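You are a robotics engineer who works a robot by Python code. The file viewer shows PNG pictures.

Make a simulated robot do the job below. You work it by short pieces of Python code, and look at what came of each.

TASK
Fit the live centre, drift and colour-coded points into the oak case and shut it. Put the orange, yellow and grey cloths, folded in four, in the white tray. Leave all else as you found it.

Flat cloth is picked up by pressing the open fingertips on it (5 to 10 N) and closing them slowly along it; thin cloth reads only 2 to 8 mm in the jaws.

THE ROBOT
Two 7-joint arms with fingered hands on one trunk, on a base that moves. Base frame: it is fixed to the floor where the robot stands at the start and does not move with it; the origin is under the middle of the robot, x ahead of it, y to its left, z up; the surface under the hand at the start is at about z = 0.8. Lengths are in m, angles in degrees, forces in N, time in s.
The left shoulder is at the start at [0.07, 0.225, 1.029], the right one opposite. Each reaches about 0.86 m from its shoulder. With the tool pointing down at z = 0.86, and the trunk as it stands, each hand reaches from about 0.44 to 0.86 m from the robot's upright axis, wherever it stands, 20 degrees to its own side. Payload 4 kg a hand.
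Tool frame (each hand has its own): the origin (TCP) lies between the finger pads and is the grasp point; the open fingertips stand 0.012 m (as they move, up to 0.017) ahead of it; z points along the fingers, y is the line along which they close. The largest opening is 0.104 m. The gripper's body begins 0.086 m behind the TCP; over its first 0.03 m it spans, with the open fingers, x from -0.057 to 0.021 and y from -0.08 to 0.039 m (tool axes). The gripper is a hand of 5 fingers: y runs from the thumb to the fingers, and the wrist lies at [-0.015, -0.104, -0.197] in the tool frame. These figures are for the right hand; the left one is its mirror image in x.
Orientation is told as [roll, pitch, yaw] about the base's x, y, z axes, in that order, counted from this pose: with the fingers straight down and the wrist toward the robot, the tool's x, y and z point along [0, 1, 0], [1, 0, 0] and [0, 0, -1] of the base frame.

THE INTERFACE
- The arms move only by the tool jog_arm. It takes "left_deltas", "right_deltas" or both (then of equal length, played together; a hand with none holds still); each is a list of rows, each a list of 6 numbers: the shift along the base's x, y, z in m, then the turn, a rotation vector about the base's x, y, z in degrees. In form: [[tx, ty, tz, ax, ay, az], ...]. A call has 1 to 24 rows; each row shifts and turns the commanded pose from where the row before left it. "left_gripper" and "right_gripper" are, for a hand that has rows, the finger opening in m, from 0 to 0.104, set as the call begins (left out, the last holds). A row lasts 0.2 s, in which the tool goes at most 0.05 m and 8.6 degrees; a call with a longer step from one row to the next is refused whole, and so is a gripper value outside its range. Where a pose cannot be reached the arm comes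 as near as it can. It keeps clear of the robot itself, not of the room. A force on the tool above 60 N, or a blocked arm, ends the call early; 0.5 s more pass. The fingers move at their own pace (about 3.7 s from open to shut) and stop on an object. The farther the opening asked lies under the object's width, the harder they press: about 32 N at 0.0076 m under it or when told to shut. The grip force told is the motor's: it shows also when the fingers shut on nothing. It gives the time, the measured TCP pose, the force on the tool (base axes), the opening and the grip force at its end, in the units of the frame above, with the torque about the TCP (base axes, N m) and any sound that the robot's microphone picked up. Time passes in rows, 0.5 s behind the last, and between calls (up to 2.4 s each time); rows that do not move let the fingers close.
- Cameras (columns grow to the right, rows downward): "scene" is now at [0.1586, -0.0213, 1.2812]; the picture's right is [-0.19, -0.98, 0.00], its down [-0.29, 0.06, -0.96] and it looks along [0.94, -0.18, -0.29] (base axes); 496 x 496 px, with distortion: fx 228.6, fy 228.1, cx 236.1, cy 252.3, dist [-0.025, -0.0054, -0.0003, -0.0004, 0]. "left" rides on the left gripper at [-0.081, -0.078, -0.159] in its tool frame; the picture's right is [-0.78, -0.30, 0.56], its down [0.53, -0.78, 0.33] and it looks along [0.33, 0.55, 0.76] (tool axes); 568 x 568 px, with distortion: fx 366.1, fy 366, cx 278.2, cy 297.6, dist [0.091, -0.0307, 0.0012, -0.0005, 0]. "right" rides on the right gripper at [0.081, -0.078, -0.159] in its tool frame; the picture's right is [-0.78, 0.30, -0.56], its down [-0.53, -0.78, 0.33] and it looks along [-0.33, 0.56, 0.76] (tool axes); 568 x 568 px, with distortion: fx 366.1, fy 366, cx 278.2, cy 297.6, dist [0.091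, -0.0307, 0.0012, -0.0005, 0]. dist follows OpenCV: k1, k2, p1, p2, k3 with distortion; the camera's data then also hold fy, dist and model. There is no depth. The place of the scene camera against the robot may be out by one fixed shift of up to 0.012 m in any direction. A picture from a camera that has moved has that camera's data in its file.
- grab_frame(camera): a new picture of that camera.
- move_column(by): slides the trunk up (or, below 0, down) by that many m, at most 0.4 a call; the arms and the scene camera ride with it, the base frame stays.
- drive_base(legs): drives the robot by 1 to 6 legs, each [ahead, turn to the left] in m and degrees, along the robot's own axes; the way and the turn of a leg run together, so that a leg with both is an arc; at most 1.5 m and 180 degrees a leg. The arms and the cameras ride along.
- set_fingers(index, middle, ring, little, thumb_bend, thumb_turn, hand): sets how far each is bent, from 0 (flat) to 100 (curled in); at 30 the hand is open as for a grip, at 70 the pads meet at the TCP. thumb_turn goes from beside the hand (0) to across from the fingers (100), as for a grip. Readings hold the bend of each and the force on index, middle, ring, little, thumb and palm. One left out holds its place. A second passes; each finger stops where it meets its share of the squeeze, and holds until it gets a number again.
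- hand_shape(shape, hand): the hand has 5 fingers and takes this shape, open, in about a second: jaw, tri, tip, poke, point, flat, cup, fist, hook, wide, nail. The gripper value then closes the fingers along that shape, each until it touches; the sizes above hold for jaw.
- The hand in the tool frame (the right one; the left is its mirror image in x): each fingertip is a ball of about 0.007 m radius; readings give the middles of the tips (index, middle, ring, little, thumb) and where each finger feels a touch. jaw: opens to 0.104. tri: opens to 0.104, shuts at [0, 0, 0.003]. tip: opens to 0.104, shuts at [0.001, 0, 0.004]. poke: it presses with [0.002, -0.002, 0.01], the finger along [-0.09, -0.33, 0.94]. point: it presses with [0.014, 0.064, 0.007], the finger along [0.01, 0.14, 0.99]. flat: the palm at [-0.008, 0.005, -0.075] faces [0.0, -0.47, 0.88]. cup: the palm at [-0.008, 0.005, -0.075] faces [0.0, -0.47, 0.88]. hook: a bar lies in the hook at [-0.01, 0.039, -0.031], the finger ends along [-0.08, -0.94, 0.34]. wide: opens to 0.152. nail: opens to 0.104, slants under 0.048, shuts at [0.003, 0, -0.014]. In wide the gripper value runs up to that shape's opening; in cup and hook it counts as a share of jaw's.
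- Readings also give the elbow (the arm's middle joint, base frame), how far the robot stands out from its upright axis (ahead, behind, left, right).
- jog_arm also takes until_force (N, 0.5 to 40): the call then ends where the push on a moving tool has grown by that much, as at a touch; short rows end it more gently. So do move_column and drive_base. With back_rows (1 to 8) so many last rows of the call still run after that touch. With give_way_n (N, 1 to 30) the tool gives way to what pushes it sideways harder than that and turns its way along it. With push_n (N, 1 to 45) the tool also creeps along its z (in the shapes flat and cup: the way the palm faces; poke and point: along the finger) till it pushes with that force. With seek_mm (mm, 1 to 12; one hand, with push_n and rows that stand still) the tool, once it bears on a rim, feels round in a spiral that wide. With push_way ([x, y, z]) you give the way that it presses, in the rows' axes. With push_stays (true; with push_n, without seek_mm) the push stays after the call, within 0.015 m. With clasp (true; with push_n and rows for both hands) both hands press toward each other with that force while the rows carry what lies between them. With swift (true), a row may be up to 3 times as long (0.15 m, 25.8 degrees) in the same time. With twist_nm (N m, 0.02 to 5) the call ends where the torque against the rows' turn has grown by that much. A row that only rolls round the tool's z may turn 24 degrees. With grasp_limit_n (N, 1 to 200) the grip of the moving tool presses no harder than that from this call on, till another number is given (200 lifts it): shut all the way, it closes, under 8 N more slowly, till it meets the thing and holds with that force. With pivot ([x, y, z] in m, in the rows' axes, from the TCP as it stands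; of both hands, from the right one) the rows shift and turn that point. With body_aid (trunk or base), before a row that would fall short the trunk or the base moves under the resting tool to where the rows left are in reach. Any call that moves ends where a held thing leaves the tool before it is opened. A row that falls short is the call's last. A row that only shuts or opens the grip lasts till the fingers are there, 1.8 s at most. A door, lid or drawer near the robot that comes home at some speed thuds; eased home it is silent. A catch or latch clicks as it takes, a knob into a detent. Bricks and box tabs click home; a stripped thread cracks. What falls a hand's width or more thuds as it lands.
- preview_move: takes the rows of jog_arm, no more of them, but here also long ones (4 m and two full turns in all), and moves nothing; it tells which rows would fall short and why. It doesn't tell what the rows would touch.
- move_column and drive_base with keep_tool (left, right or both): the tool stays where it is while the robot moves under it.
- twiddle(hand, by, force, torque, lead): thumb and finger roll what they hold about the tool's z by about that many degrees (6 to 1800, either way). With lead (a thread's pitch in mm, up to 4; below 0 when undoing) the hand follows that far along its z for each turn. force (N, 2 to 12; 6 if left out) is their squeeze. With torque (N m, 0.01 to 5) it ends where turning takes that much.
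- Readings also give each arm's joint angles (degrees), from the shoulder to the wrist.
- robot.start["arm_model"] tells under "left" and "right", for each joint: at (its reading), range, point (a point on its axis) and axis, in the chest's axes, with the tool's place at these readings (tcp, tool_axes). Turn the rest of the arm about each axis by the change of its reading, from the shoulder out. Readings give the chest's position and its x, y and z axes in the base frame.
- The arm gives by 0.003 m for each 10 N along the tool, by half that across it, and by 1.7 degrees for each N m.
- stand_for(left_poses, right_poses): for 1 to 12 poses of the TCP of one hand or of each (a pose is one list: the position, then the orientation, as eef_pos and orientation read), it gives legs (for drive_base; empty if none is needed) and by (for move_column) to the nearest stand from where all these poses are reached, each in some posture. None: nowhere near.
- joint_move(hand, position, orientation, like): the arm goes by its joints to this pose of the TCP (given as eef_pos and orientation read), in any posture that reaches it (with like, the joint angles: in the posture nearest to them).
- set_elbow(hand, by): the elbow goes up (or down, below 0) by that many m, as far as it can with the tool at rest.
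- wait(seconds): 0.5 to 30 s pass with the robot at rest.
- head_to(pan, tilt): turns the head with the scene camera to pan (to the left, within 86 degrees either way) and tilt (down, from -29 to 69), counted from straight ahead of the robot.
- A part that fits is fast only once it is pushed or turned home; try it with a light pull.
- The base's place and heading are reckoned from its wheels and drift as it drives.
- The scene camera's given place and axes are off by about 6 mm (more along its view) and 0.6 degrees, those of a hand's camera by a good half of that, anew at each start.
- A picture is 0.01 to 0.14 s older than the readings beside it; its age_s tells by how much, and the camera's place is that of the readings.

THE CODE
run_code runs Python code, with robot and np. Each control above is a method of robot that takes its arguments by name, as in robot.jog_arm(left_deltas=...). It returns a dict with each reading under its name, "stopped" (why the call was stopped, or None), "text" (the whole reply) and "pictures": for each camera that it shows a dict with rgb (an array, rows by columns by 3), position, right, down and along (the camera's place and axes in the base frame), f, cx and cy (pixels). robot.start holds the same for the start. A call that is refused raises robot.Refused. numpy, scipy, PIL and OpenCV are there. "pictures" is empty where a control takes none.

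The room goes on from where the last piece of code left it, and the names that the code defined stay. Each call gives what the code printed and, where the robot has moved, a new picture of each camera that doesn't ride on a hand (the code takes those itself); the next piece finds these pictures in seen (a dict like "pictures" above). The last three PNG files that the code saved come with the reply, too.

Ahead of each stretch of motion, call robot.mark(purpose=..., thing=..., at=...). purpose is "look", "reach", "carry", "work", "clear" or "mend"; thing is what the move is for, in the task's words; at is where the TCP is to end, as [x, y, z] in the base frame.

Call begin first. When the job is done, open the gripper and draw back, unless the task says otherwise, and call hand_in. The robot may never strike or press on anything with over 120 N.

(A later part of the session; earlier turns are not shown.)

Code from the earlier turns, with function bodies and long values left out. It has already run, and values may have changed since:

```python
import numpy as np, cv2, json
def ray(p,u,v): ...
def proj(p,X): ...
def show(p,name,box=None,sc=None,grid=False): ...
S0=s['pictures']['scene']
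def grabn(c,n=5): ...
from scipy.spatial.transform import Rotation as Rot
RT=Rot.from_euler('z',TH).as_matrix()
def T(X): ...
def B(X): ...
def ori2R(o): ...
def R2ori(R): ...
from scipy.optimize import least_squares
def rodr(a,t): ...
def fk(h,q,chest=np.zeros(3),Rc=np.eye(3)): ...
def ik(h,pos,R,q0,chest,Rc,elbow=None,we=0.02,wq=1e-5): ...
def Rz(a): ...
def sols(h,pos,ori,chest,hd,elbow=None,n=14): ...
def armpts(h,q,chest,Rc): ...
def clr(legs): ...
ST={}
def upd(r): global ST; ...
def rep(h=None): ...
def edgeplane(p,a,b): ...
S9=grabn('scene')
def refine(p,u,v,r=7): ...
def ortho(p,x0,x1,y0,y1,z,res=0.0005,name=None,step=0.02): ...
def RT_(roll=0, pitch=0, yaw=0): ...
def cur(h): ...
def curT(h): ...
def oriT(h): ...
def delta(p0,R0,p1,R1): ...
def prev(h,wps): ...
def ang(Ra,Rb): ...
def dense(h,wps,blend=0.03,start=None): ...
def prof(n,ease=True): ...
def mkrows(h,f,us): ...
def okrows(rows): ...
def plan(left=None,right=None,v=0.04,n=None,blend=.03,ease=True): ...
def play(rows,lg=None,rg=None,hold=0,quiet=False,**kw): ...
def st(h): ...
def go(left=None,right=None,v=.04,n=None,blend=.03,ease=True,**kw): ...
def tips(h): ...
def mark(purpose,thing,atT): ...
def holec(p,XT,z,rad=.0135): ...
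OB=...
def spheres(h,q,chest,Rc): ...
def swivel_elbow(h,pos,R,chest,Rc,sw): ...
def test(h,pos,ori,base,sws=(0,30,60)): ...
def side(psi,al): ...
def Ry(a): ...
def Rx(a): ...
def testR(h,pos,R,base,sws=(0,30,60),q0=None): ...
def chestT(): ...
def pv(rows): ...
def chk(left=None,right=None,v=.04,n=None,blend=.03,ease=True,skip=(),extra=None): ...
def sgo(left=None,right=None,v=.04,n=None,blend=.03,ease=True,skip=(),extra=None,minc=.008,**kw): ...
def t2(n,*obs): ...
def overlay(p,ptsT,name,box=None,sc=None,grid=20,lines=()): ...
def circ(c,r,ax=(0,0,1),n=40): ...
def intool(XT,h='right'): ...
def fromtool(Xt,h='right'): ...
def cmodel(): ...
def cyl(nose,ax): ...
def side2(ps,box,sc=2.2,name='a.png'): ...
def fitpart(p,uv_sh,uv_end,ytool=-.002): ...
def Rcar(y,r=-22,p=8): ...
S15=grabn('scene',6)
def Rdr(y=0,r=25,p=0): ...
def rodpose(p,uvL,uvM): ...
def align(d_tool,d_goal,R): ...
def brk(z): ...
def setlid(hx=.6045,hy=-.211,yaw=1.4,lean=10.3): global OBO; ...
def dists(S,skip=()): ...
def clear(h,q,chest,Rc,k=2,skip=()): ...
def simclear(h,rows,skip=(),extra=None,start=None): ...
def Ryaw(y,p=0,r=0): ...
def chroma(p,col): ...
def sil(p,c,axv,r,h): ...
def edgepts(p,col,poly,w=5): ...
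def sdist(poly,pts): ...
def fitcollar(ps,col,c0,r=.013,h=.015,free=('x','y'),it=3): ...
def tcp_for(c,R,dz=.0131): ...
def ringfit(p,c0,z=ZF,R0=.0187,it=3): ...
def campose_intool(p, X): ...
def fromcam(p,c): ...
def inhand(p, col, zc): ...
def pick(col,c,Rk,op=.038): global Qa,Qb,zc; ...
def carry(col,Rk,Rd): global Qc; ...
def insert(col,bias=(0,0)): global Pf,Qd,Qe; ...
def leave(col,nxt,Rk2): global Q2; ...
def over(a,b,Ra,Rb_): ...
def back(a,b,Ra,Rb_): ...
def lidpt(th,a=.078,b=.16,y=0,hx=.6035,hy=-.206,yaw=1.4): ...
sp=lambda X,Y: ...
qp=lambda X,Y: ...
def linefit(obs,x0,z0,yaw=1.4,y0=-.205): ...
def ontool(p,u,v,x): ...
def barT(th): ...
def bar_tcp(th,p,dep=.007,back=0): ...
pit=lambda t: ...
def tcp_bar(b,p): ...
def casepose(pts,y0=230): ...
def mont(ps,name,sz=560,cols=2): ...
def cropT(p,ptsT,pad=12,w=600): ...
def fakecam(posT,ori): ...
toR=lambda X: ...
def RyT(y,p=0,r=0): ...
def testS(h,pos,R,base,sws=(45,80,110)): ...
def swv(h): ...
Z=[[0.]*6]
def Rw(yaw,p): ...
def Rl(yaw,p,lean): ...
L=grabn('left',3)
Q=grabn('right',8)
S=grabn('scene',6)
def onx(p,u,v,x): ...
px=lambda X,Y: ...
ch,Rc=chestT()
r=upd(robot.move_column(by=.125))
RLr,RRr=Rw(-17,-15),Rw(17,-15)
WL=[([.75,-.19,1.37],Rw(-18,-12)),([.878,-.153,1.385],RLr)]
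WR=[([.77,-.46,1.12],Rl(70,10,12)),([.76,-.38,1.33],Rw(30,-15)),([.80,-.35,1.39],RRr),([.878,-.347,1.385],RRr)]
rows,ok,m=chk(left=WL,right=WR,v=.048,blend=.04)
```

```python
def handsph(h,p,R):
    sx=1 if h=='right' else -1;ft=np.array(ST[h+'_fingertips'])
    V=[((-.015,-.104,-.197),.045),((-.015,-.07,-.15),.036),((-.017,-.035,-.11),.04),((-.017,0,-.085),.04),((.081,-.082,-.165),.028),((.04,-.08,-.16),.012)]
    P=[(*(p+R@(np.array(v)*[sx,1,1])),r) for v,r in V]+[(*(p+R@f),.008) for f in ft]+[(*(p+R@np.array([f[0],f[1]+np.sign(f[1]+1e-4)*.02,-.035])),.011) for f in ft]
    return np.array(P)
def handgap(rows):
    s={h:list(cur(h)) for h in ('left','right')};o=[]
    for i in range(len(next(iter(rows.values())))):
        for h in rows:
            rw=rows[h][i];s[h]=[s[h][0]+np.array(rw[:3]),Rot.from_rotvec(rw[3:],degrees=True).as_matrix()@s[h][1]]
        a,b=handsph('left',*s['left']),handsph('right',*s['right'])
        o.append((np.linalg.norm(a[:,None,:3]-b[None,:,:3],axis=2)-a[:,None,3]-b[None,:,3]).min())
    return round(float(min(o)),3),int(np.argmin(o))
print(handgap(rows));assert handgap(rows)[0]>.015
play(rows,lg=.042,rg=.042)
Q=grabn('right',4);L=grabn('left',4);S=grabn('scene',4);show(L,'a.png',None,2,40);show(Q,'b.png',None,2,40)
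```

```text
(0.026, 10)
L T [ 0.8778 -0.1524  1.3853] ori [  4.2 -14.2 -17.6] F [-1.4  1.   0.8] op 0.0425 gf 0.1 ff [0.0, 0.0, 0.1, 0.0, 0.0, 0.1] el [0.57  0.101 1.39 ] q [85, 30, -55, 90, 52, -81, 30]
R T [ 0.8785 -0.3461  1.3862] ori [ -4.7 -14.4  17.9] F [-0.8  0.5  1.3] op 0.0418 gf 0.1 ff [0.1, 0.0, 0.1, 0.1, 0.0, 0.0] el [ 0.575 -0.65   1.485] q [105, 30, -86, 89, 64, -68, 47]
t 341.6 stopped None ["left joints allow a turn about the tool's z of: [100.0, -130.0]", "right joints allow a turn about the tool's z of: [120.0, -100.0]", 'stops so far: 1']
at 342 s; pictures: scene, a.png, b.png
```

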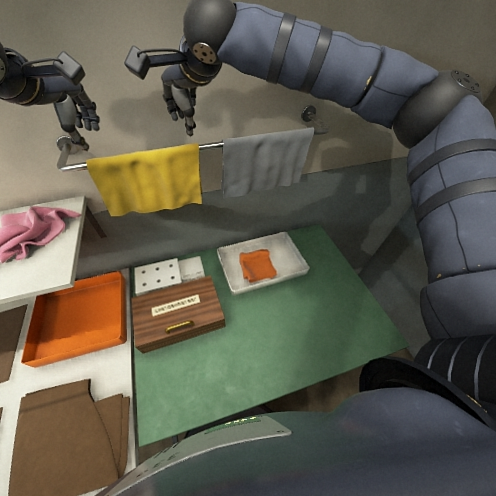

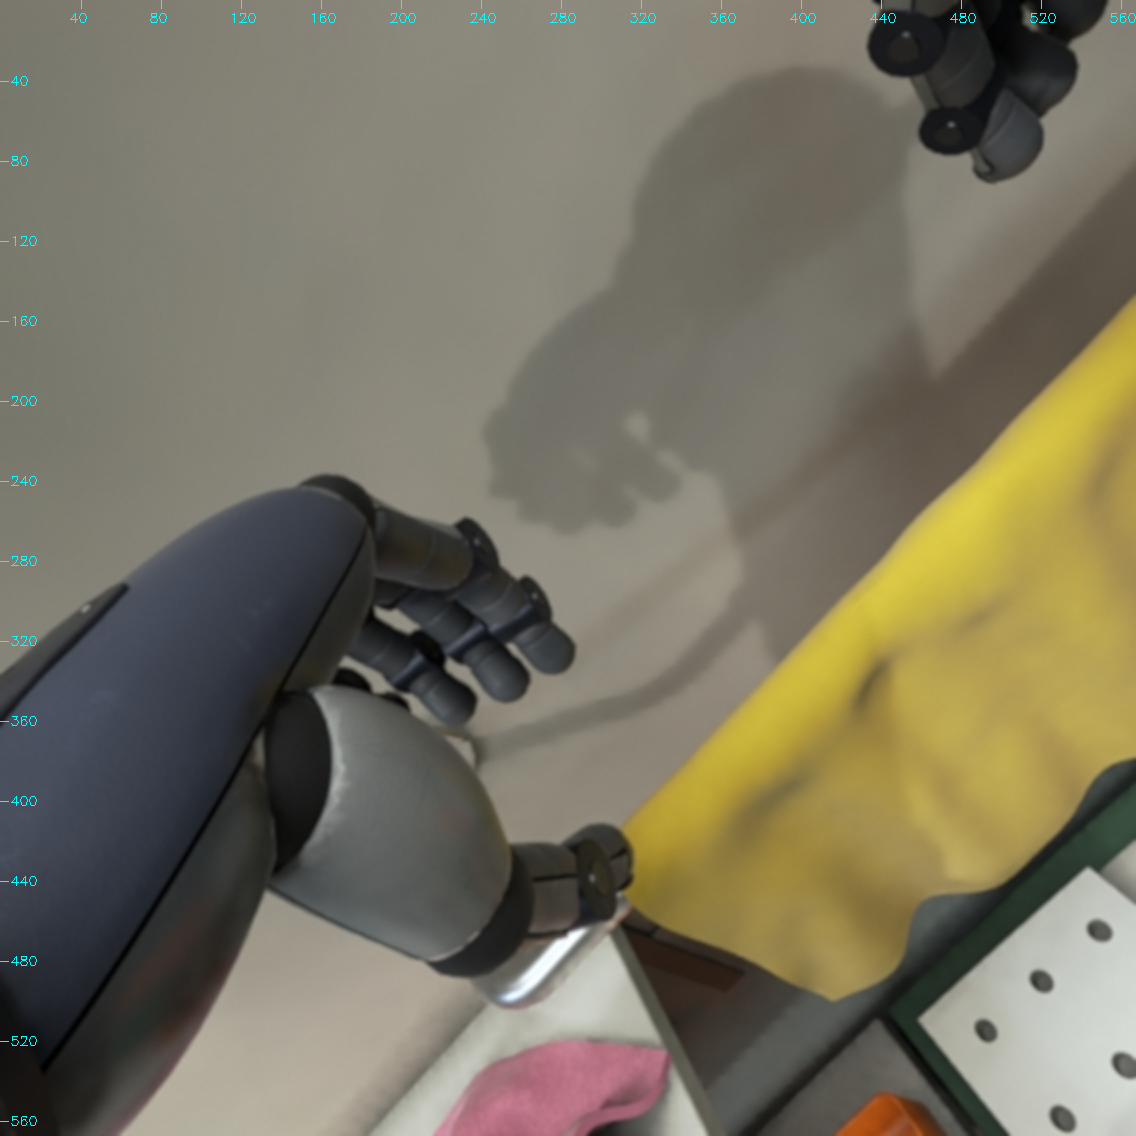

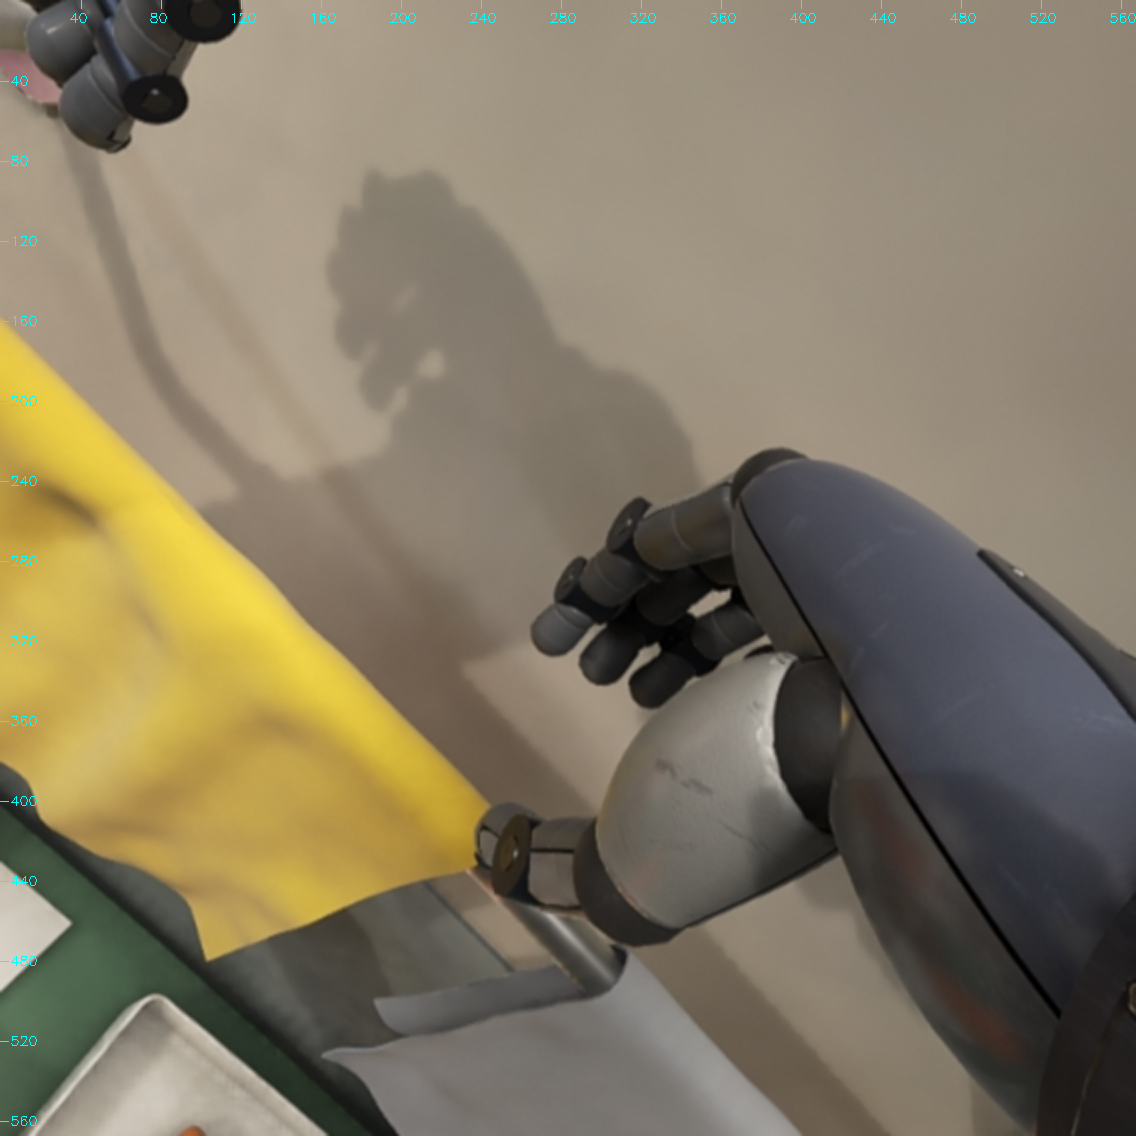

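```python
def railfit(obs,x0=.897,z0=1.315,r0=.007,yaw=0.):
    d=Rz(yaw)@np.array([0,1.,0])
    def f(v):
        X=np.array([v[0],-.4,v[1]]);o=[]
        for p,u,vv,s in obs:
            c,r=ray(p,u,vv);c=T(c);r=RT.T@r;n=np.cross(r,d);n/=np.linalg.norm(n);n*=np.sign(n[2]);o.append((c-X)@n-s*v[2])
        return o
    o=least_squares(f,[x0,z0,r0]);return np.round(o.x,4),np.round(o.fun,4)
def ringpts(y,x=.897,z=1.315,r=.007): return np.array([[x+r*np.cos(a),y,z+r*np.sin(a)] for a in np.linspace(0,2*np.pi,13)])
show(Q,'a.png',(220,400,340,520),9,10);show(L,'b.png',(220,410,340,530),9,10);show(S,'c.png',(185,125,245,165),16,5)
```

```text
at 342 s; pictures: a.png, b.png, c.png
```

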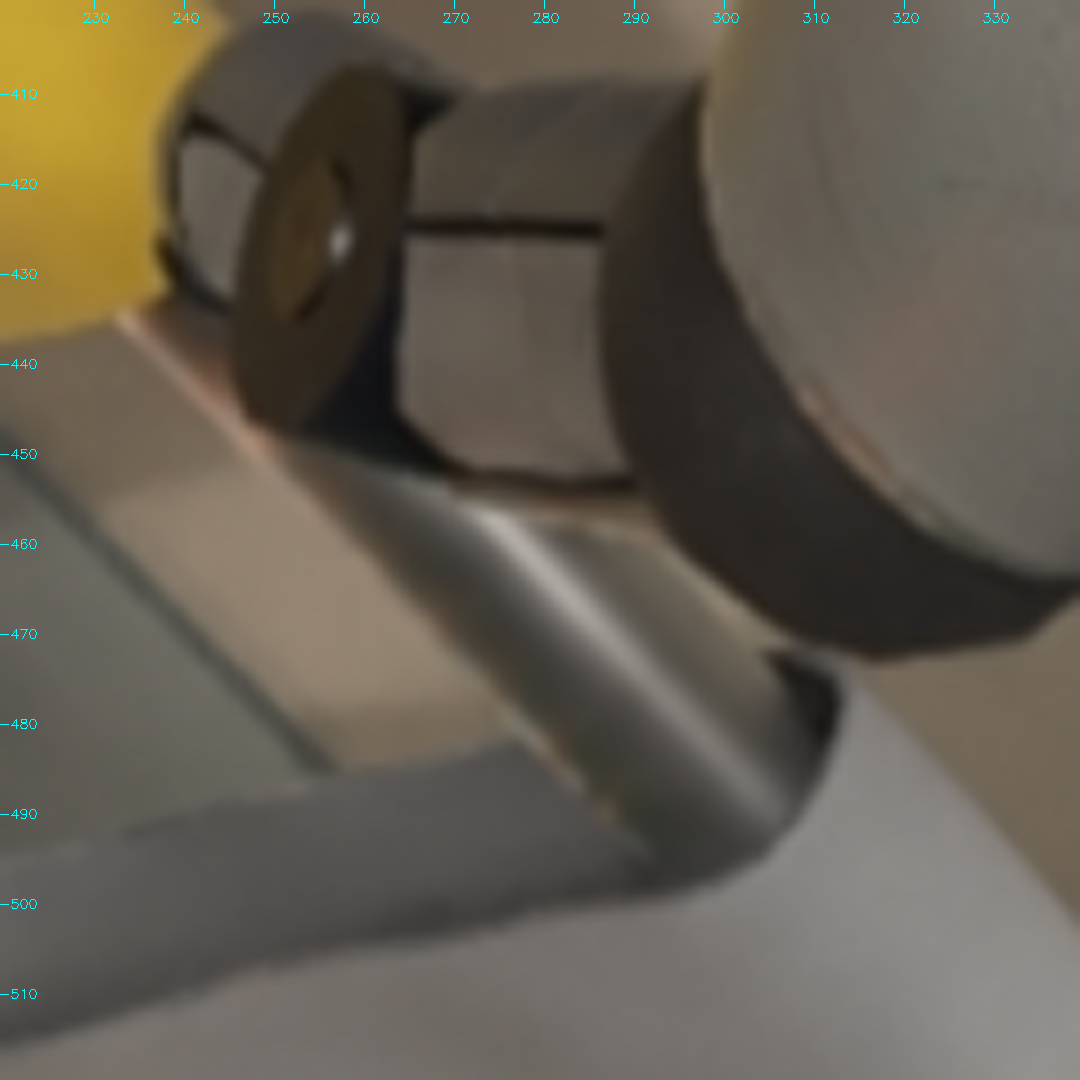

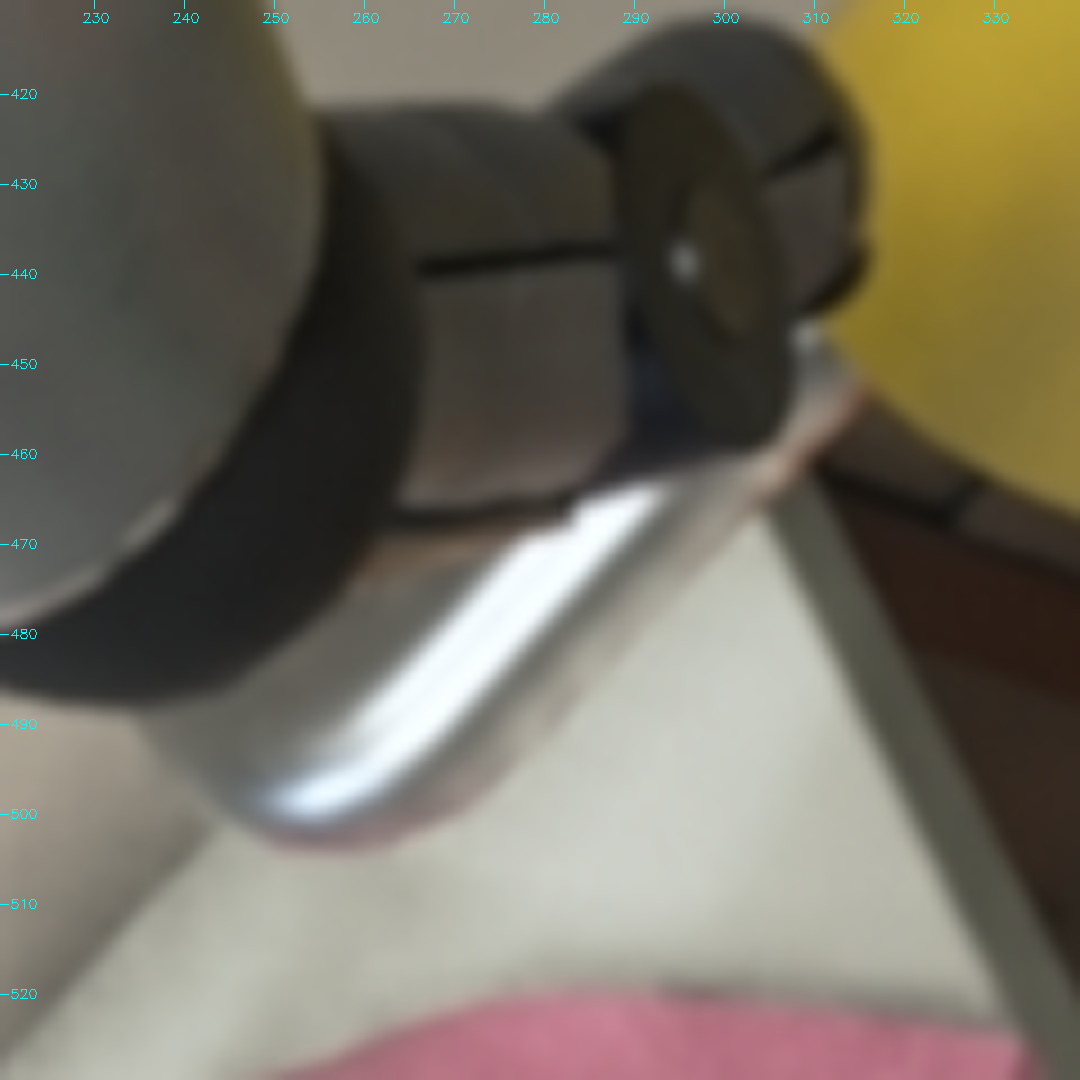

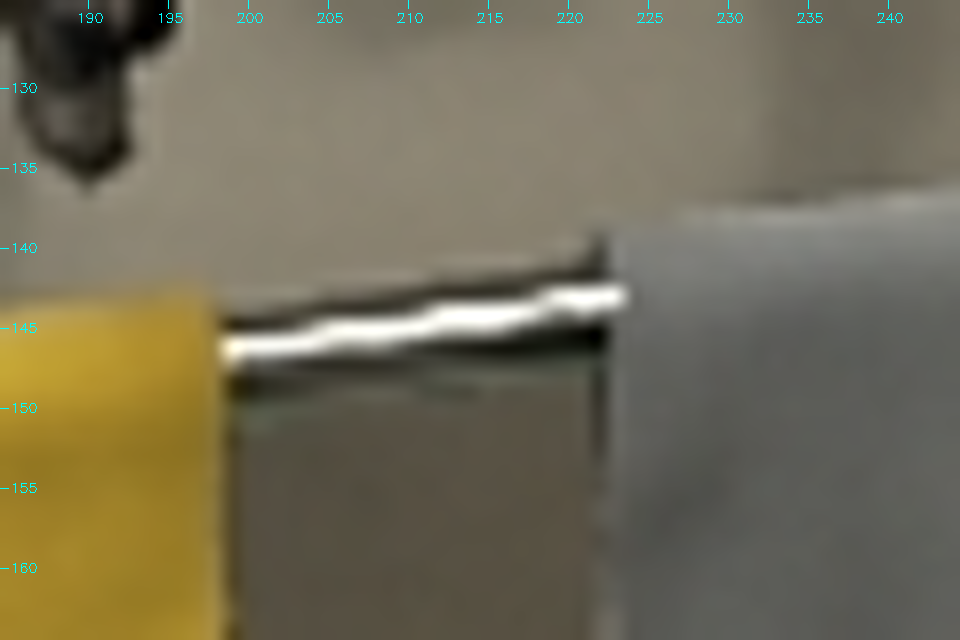

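```python
obs=[(Q,233,436,1),(Q,260,462.5,1),(Q,276,479.5,1),(Q,303.5,472,-1),(S,210,142.6,-1),(S,210,149.2,1)]
print(railfit(obs));print(railfit(obs+[(L,315,454,1),(L,281,490,1)]))
t2('yellow BR',(Q,103,479.5),(S,201.5,204.5));t2('yellow BL',(L,416,500),(S,107,216.5));t2('grey BL',(Q,161,526),(S,224.5,198.5))
for n,p,u,v in (('yTR',Q,233,436),('yTL',L,315,453),('gTL',Q,293,498)): print(n,onx(p,u,v,.893))
show(S,'a.png',(80,125,330,225),5,10)
```

```text
(array([ 0.8889,  1.3187, -0.0078]), array([-0.0007,  0.0001,  0.0001,  0.0005, -0.0005,  0.0004]))
(array([ 0.8849,  1.3211, -0.0084]), array([ 0.0019,  0.0027,  0.0026,  0.0015, -0.0015,  0.0009, -0.0039,
       -0.0042]))
yellow BR [ 0.8751 -0.3599  1.1559] [0.0006, 0.0006]
yellow BL [ 0.8689 -0.1099  1.1831] [0.0012, 0.0012]
grey BL [ 0.8798 -0.429   1.1566] [0.0028, 0.0028]
yTR [ 0.893  -0.3831  1.2984]
yTL [ 0.893  -0.0997  1.2877]
gTL [ 0.893  -0.4468  1.2994]
at 342 s; pictures: a.png
```

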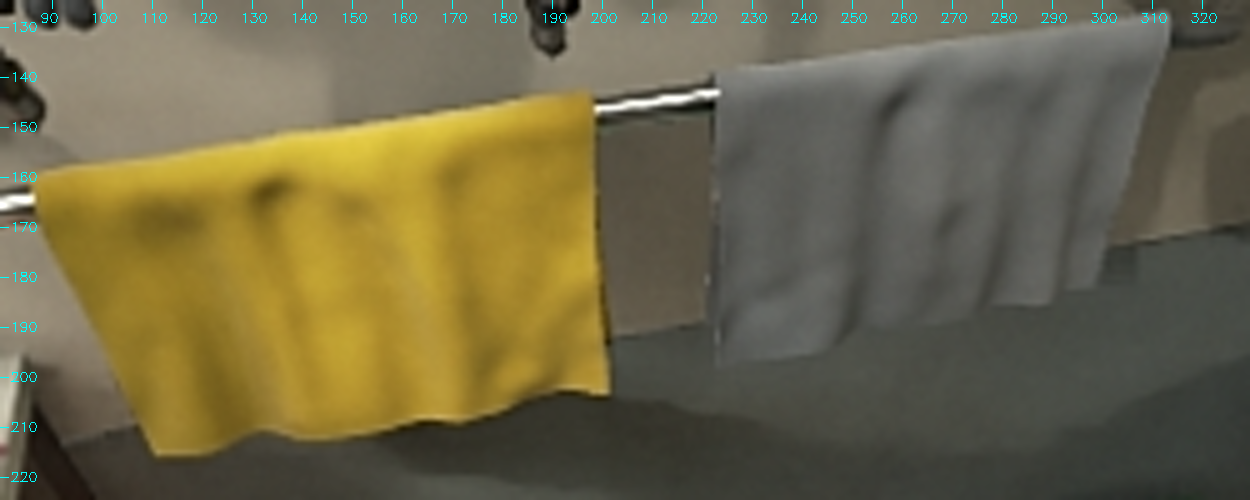

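```python
for h,p,uv in (('left',L,[(549,647),(502,675)]),('right',Q,[(556,630),(603,660)])):
    tp=tips(h)[:2];print(h,np.round(proj(p,B(tp)),1).tolist(),np.array(uv)/2)
def rail_tcp(x,y,z,R,back=0): return np.array([x,y,z])-(RT.T@R)@np.array([0,0,.0035+back])
XL,XR,ZR=.887,.891,1.314
sgo(left=[(rail_tcp(XL,-.150,ZR,RLr,.02),RLr)],right=[(rail_tcp(XR,-.345,ZR,RRr,.02),RRr)],n=4,skip=('rail','cloths'))
Q2=grabn('right',4);L2_=grabn('left',4);S=grabn('scene',4)
overlay(L2_,np.vstack([ringpts(y,XL,ZR) for y in (-.07,-.09,-.11)]),'a.png',(180,280,420,520));overlay(Q2,np.vstack([ringpts(y,XR,ZR) for y in (-.39,-.41,-.43)]),'b.png',(160,280,400,520))
```

```text
left [[279.3, 316.5], [256.0, 331.8]] [[274.5 323.5]
 [251.  337.5]]
right [[278.1, 317.2], [299.7, 333.0]] [[278.  315. ]
 [301.5 330. ]]
4 rows: every row is in reach
   left [(0.044, 'rbrL', 'finger', 3), (0.077, 'wall', 'finger', 3), (0.154, 'shelf', 'upper', 3), (0.212, 'bracket', 'finger', 3)] [79, 32, -57, 93, 49, -77, 32] [0.56, 0.11, 1.36]
   right [(0.073, 'wall', 'finger', 3), (0.106, 'post', 'upper', 0), (0.158, 'fence', 'upper', 3), (0.249, 'rbrL', 'finger', 3)] [101, 31, -88, 91, 59, -64, 51] [0.58, -0.65, 1.46]
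L T [ 0.8808 -0.1503  1.3367] ori [  4.8 -14.3 -17.2] F [-1.8 -0.3  1.9] op 0.0425 gf 0.0 ff [0.0, 0.1, 0.0, 0.0, 0.0, 0.1] el [0.562 0.111 1.366] q [80, 32, -58, 93, 49, -77, 33]
R T [ 0.8844 -0.3457  1.336 ] ori [ -4.3 -14.7  17.3] F [-1.9  1.3  1.1] op 0.0418 gf 0.0 ff [0.1, 0.1, 0.0, 0.1, 0.1, 0.0] el [ 0.58  -0.653  1.459] q [100, 31, -88, 91, 58, -64, 51]
t 342.7 stopped None ["left joints allow a turn about the tool's z of: [110.0, -140.0]", "right joints allow a turn about the tool's z of: [130.0, -110.0]", 'stops so far: 1']
at 343 s; pictures: scene, a.png, b.png
```

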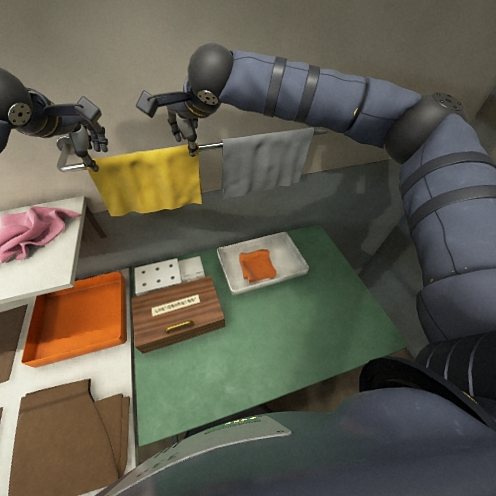

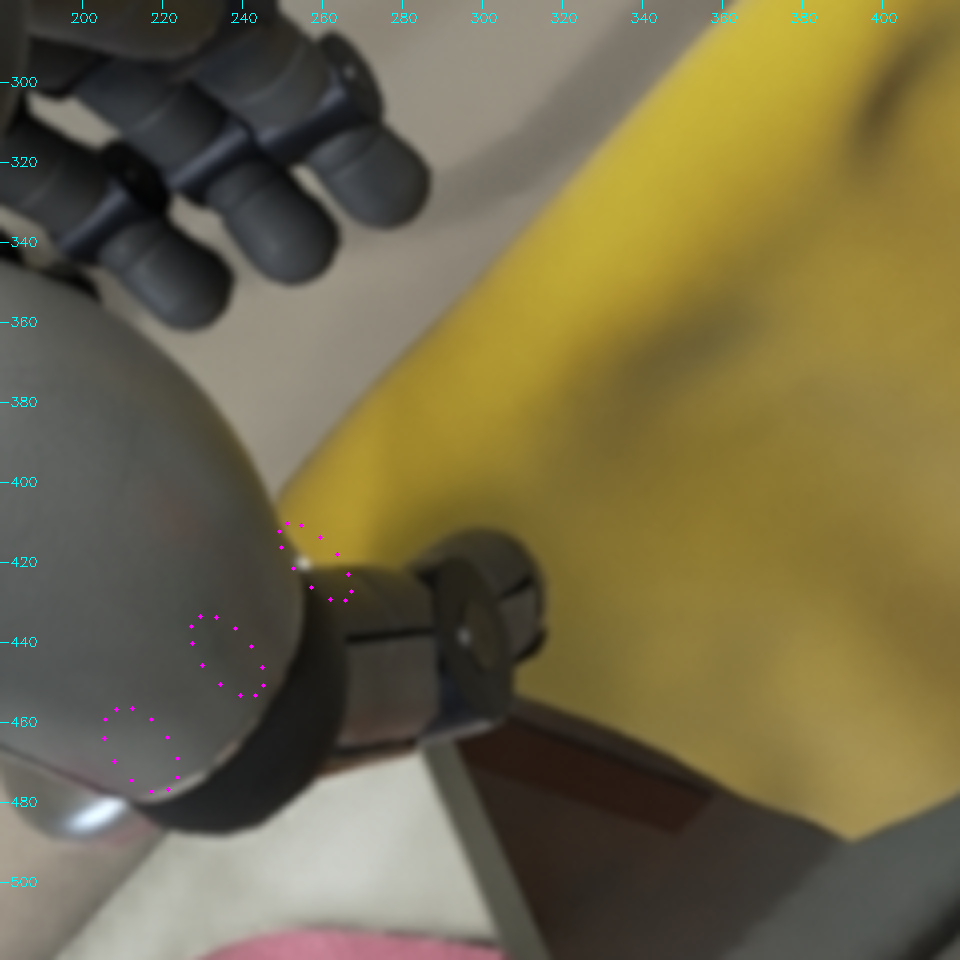

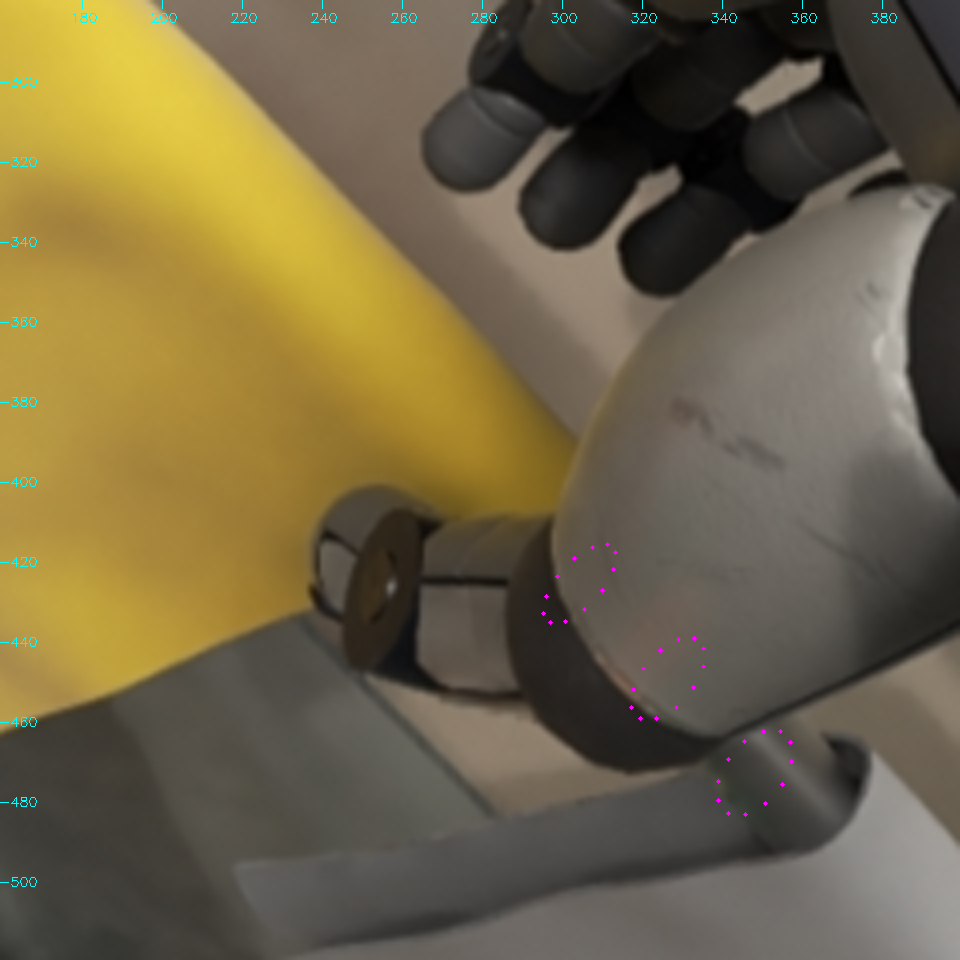

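```python
def ballpts(p,c,r=.007):
    v=c-T(np.array(p['position']));v/=np.linalg.norm(v);a=np.cross(v,[0,0,1]);a/=np.linalg.norm(a);b=np.cross(v,a)
    return np.array([c+r*(a*np.cos(t)+b*np.sin(t)) for t in np.linspace(0,2*np.pi,9)])
P=np.vstack([ballpts(S,tips(h)[i]) for h in ('left','right') for i in (0,4)]+[ringpts(y,.893,1.316,.008) for y in (-.10,-.39,-.42)])
overlay(S,P,'a.png',(165,115,235,165),sc=16,grid=5);overlay(S,P,'b.png',(60,130,130,180),sc=16,grid=5)
obs=[(Q,120,276,-1),(Q,220,377,-1),(Q2,220,301.5,-1),(Q2,290,375,-1),(S,150,149.3,-1),(S,180,144.8,-1)]
def railfit2(obs,r):
    def f(v):
        X=np.array([v[0],-.4,v[1]]);o=[]
        for p,u,vv,s in obs:
            c,d=ray(p,u,vv);c=T(c);d=RT.T@d;n=np.cross(d,Rz(.5)@[0,1,0]);n/=np.linalg.norm(n);n*=np.sign(n[2]);o.append((c-X)@n+s*r)
        return o
    o=least_squares(f,[.89,1.31]);return np.round(o.x,4),np.round(o.fun,4)
print(railfit2(obs[:4],.0115))
```

```text
(array([0.8855, 1.322 ]), array([-0.0002,  0.0002, -0.0001,  0.0001]))
at 343 s; pictures: a.png, b.png
```

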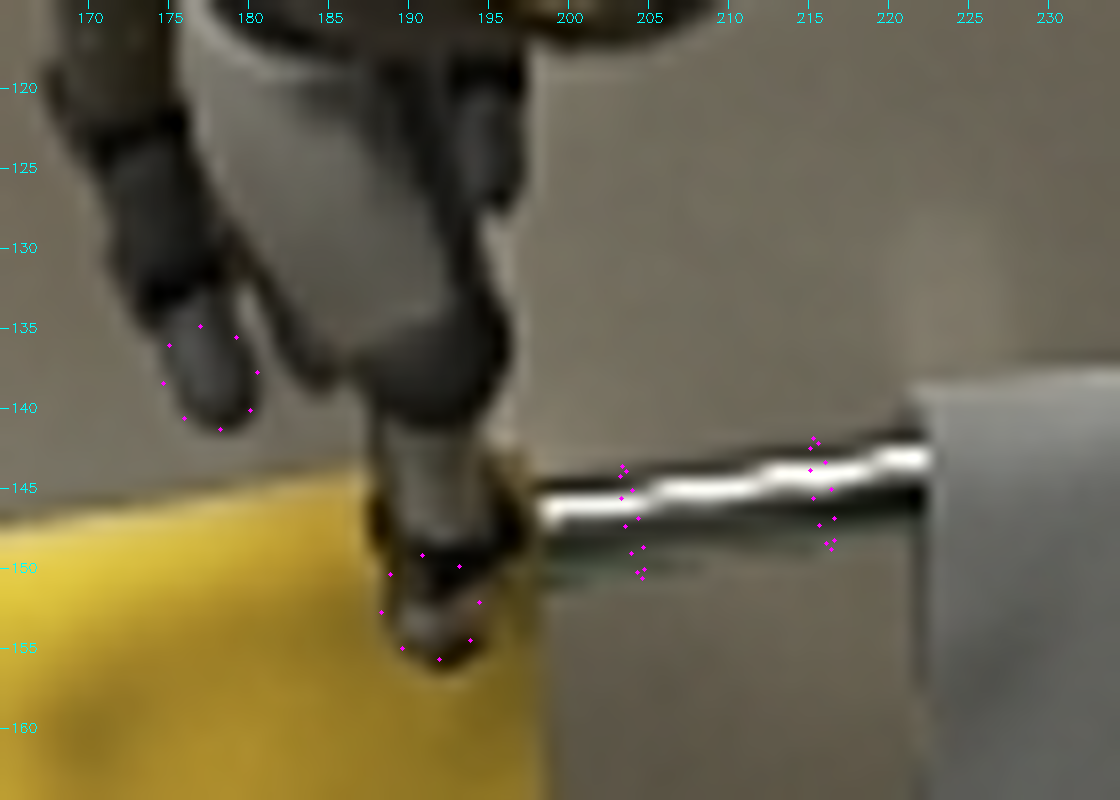

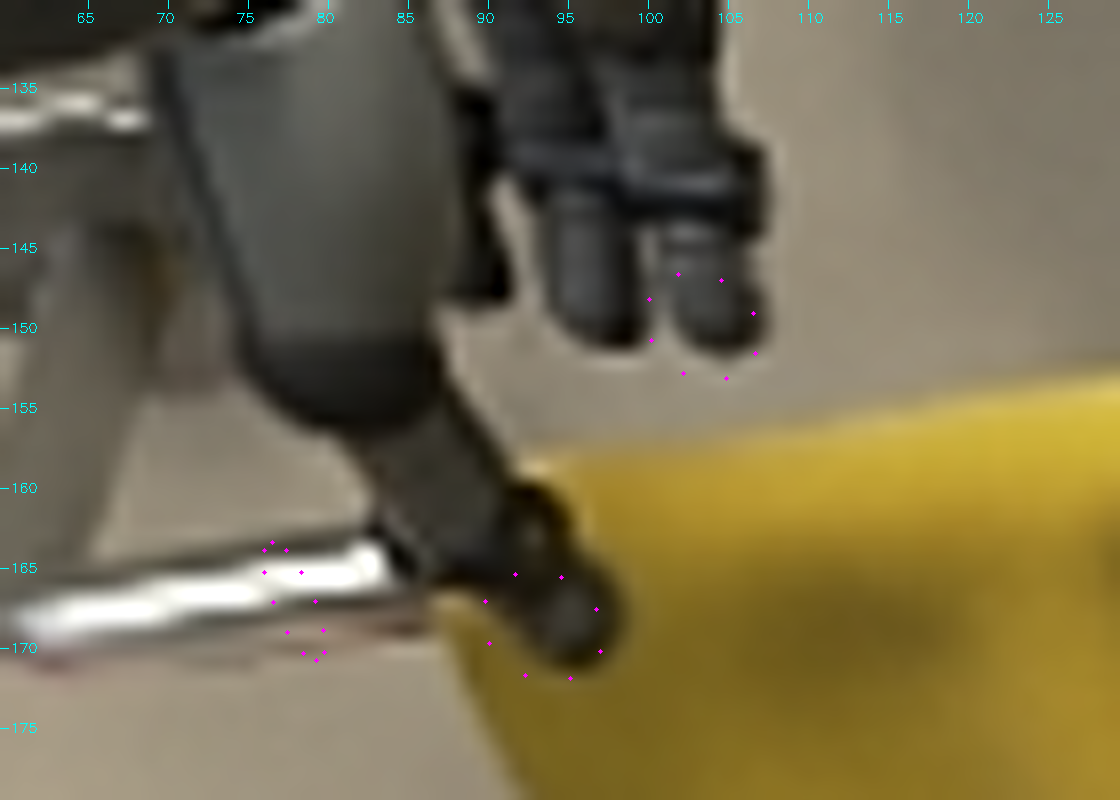

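```python
XL,XR,ZR=.888,.889,1.318
go(left=[(rail_tcp(XL,-.152,ZR-.001,RLr,-.003),RLr)],right=[(rail_tcp(XR,-.345,ZR,RRr,-.003),RRr)],n=4)
mark('work','yellow cloth (pinch its fold)',[.88,-.345,1.345])
play({'left':Z*5,'right':Z*5},lg=0,rg=0,grasp_limit_n=10)
print(ST['left_fingertips'],ST['right_fingertips'],ST.get('left_touch'),ST.get('right_touch'))
Q=grabn('right',3);L=grabn('left',3);side2((L,Q),(130,230,430,530),sc=2.4)
```

```text
L T [ 0.8878 -0.1518  1.3173] ori [  4.2 -14.1 -17.5] F [-0.6  0.3  0.5] op 0.0425 gf 0.0 ff [0.0, 0.0, 0.1, 0.0, 0.0, 0.1] el [0.561 0.11  1.356] q [78, 32, -58, 92, 48, -74, 32]
R T [ 0.8893 -0.3448  1.3187] ori [ -4.4 -14.   17.3] F [-1.7  0.4  1.1] op 0.0418 gf 0.1 ff [0.0, 0.0, 0.1, 0.0, 0.1, 0.1] el [ 0.581 -0.65   1.454] q [99, 30, -89, 90, 57, -63, 52]
t 343.9 stopped None ["left joints allow a turn about the tool's z of: [110.0, -140.0]", "right joints allow a turn about the tool's z of: [120.0, -110.0]", 'stops so far: 1']
L T [ 0.8895 -0.1513  1.3167] ori [  4.1 -14.1 -17.4] F [2.8 0.  0.3] op 0.0011 gf 9.8 ff [0.5, 0.2, 0.1, 0.1, 0.2, 0.0] el [0.562 0.11  1.356] q [78, 32, -58, 92, 48, -74, 32]
R T [ 0.8905 -0.3447  1.3201] ori [ -4.5 -14.   17.9] F [0.2 2.8 3.5] op 0.0072 gf 10.1 ff [0.1, 0.1, 0.1, 0.1, 0.1, 0.1] el [ 0.581 -0.65   1.455] q [99, 30, -89, 90, 57, -63, 51]
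t 347.2 stopped None ["left joints allow a turn about the tool's z of: [110.0, -140.0]", "right joints allow a turn about the tool's z of: [120.0, -110.0]", 'stops so far: 1']
[[-0.0072, 0.0099, 0.0061], [0.0106, 0.0052, 0.0052], [0.028, 0.0017, 0.0013], [0.044, 0.001, -0.0121], [-0.0013, -0.0189, 0.0041]] [[0.0047, 0.0126, 0.0049], [-0.0125, 0.011, 0.0047], [-0.0281, 0.0059, 0.0007], [-0.042, 0.0052, -0.0118], [0.0019, -0.0184, 0.0038]] [[-0.0086, 0.0063, -0.0009], None, None, None, None] [None, [-0.0105, 0.0515, -0.0311], None, None, None]
at 347 s; pictures: scene, a.png
```

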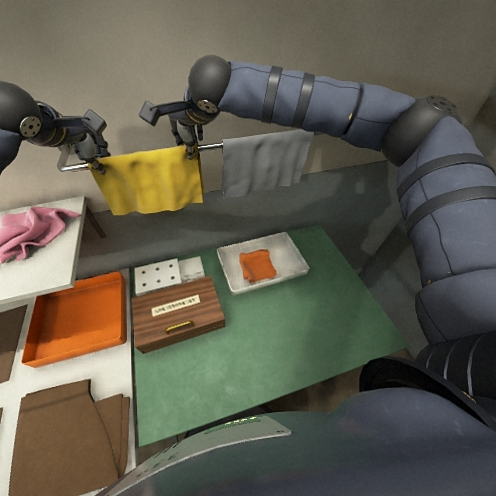

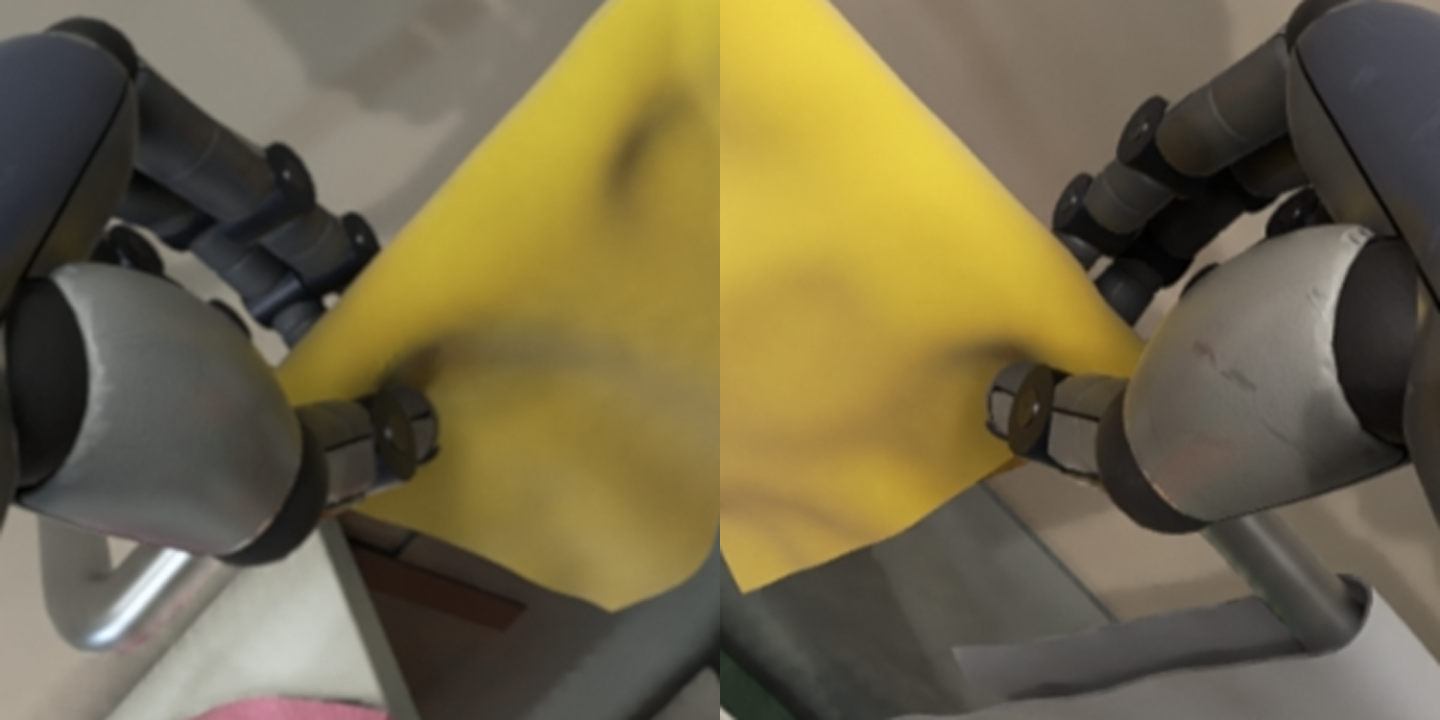

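```python
up=Ry(-15)@np.array([0,0,1.]);fw=Ry(-15)@np.array([1.,0,0])
go(left=[(curT('left')+up*.027-fw*.004,RLr)],right=[(curT('right')+up*.024-fw*.004,RRr)],n=13,ease=False,hold=1)
print(ST['left_fingertips'],ST['right_fingertips'])
Q=grabn('right',3);L=grabn('left',3);side2((L,Q),(130,230,430,530),sc=2.4);S=grabn('scene',3);show(S,'b.png',(60,110,240,230),6)
```

```text
L T [ 0.8774 -0.1521  1.3414] ori [  4.6 -14.6 -17.9] F [-1.3 -0.5  0.3] op 0.0 gf 4.2 ff [0.1, 0.0, 0.0, 0.0, 0.1, 0.0] el [0.562 0.112 1.366] q [80, 32, -57, 94, 49, -77, 32]
R T [ 0.8782 -0.3448  1.3409] ori [ -4.4 -14.3  17.3] F [-0.2  0.6 -0.9] op 0.0025 gf 10.2 ff [0.0, 0.1, 0.1, 0.0, 0.1, 0.0] el [ 0.578 -0.654  1.464] q [101, 31, -88, 92, 58, -65, 52]
t 350.6 stopped None ["left joints allow a turn about the tool's z of: [110.0, -140.0]", "right joints allow a turn about the tool's z of: [130.0, -110.0]", 'stops so far: 1']
[[-0.0058, 0.0043, 0.0048], [0.0115, 0.0012, 0.0037], [0.0271, -0.0014, -0.0005], [0.044, 0.001, -0.0121], [-0.0007, -0.0102, 0.0028]] [[0.006, 0.0088, 0.0032], [-0.0114, 0.006, 0.004], [-0.027, 0.0002, -0.0004], [-0.0413, 0.0032, -0.0117], [0.0022, -0.0067, 0.0021]]
at 351 s; pictures: scene, a.png, b.png
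```

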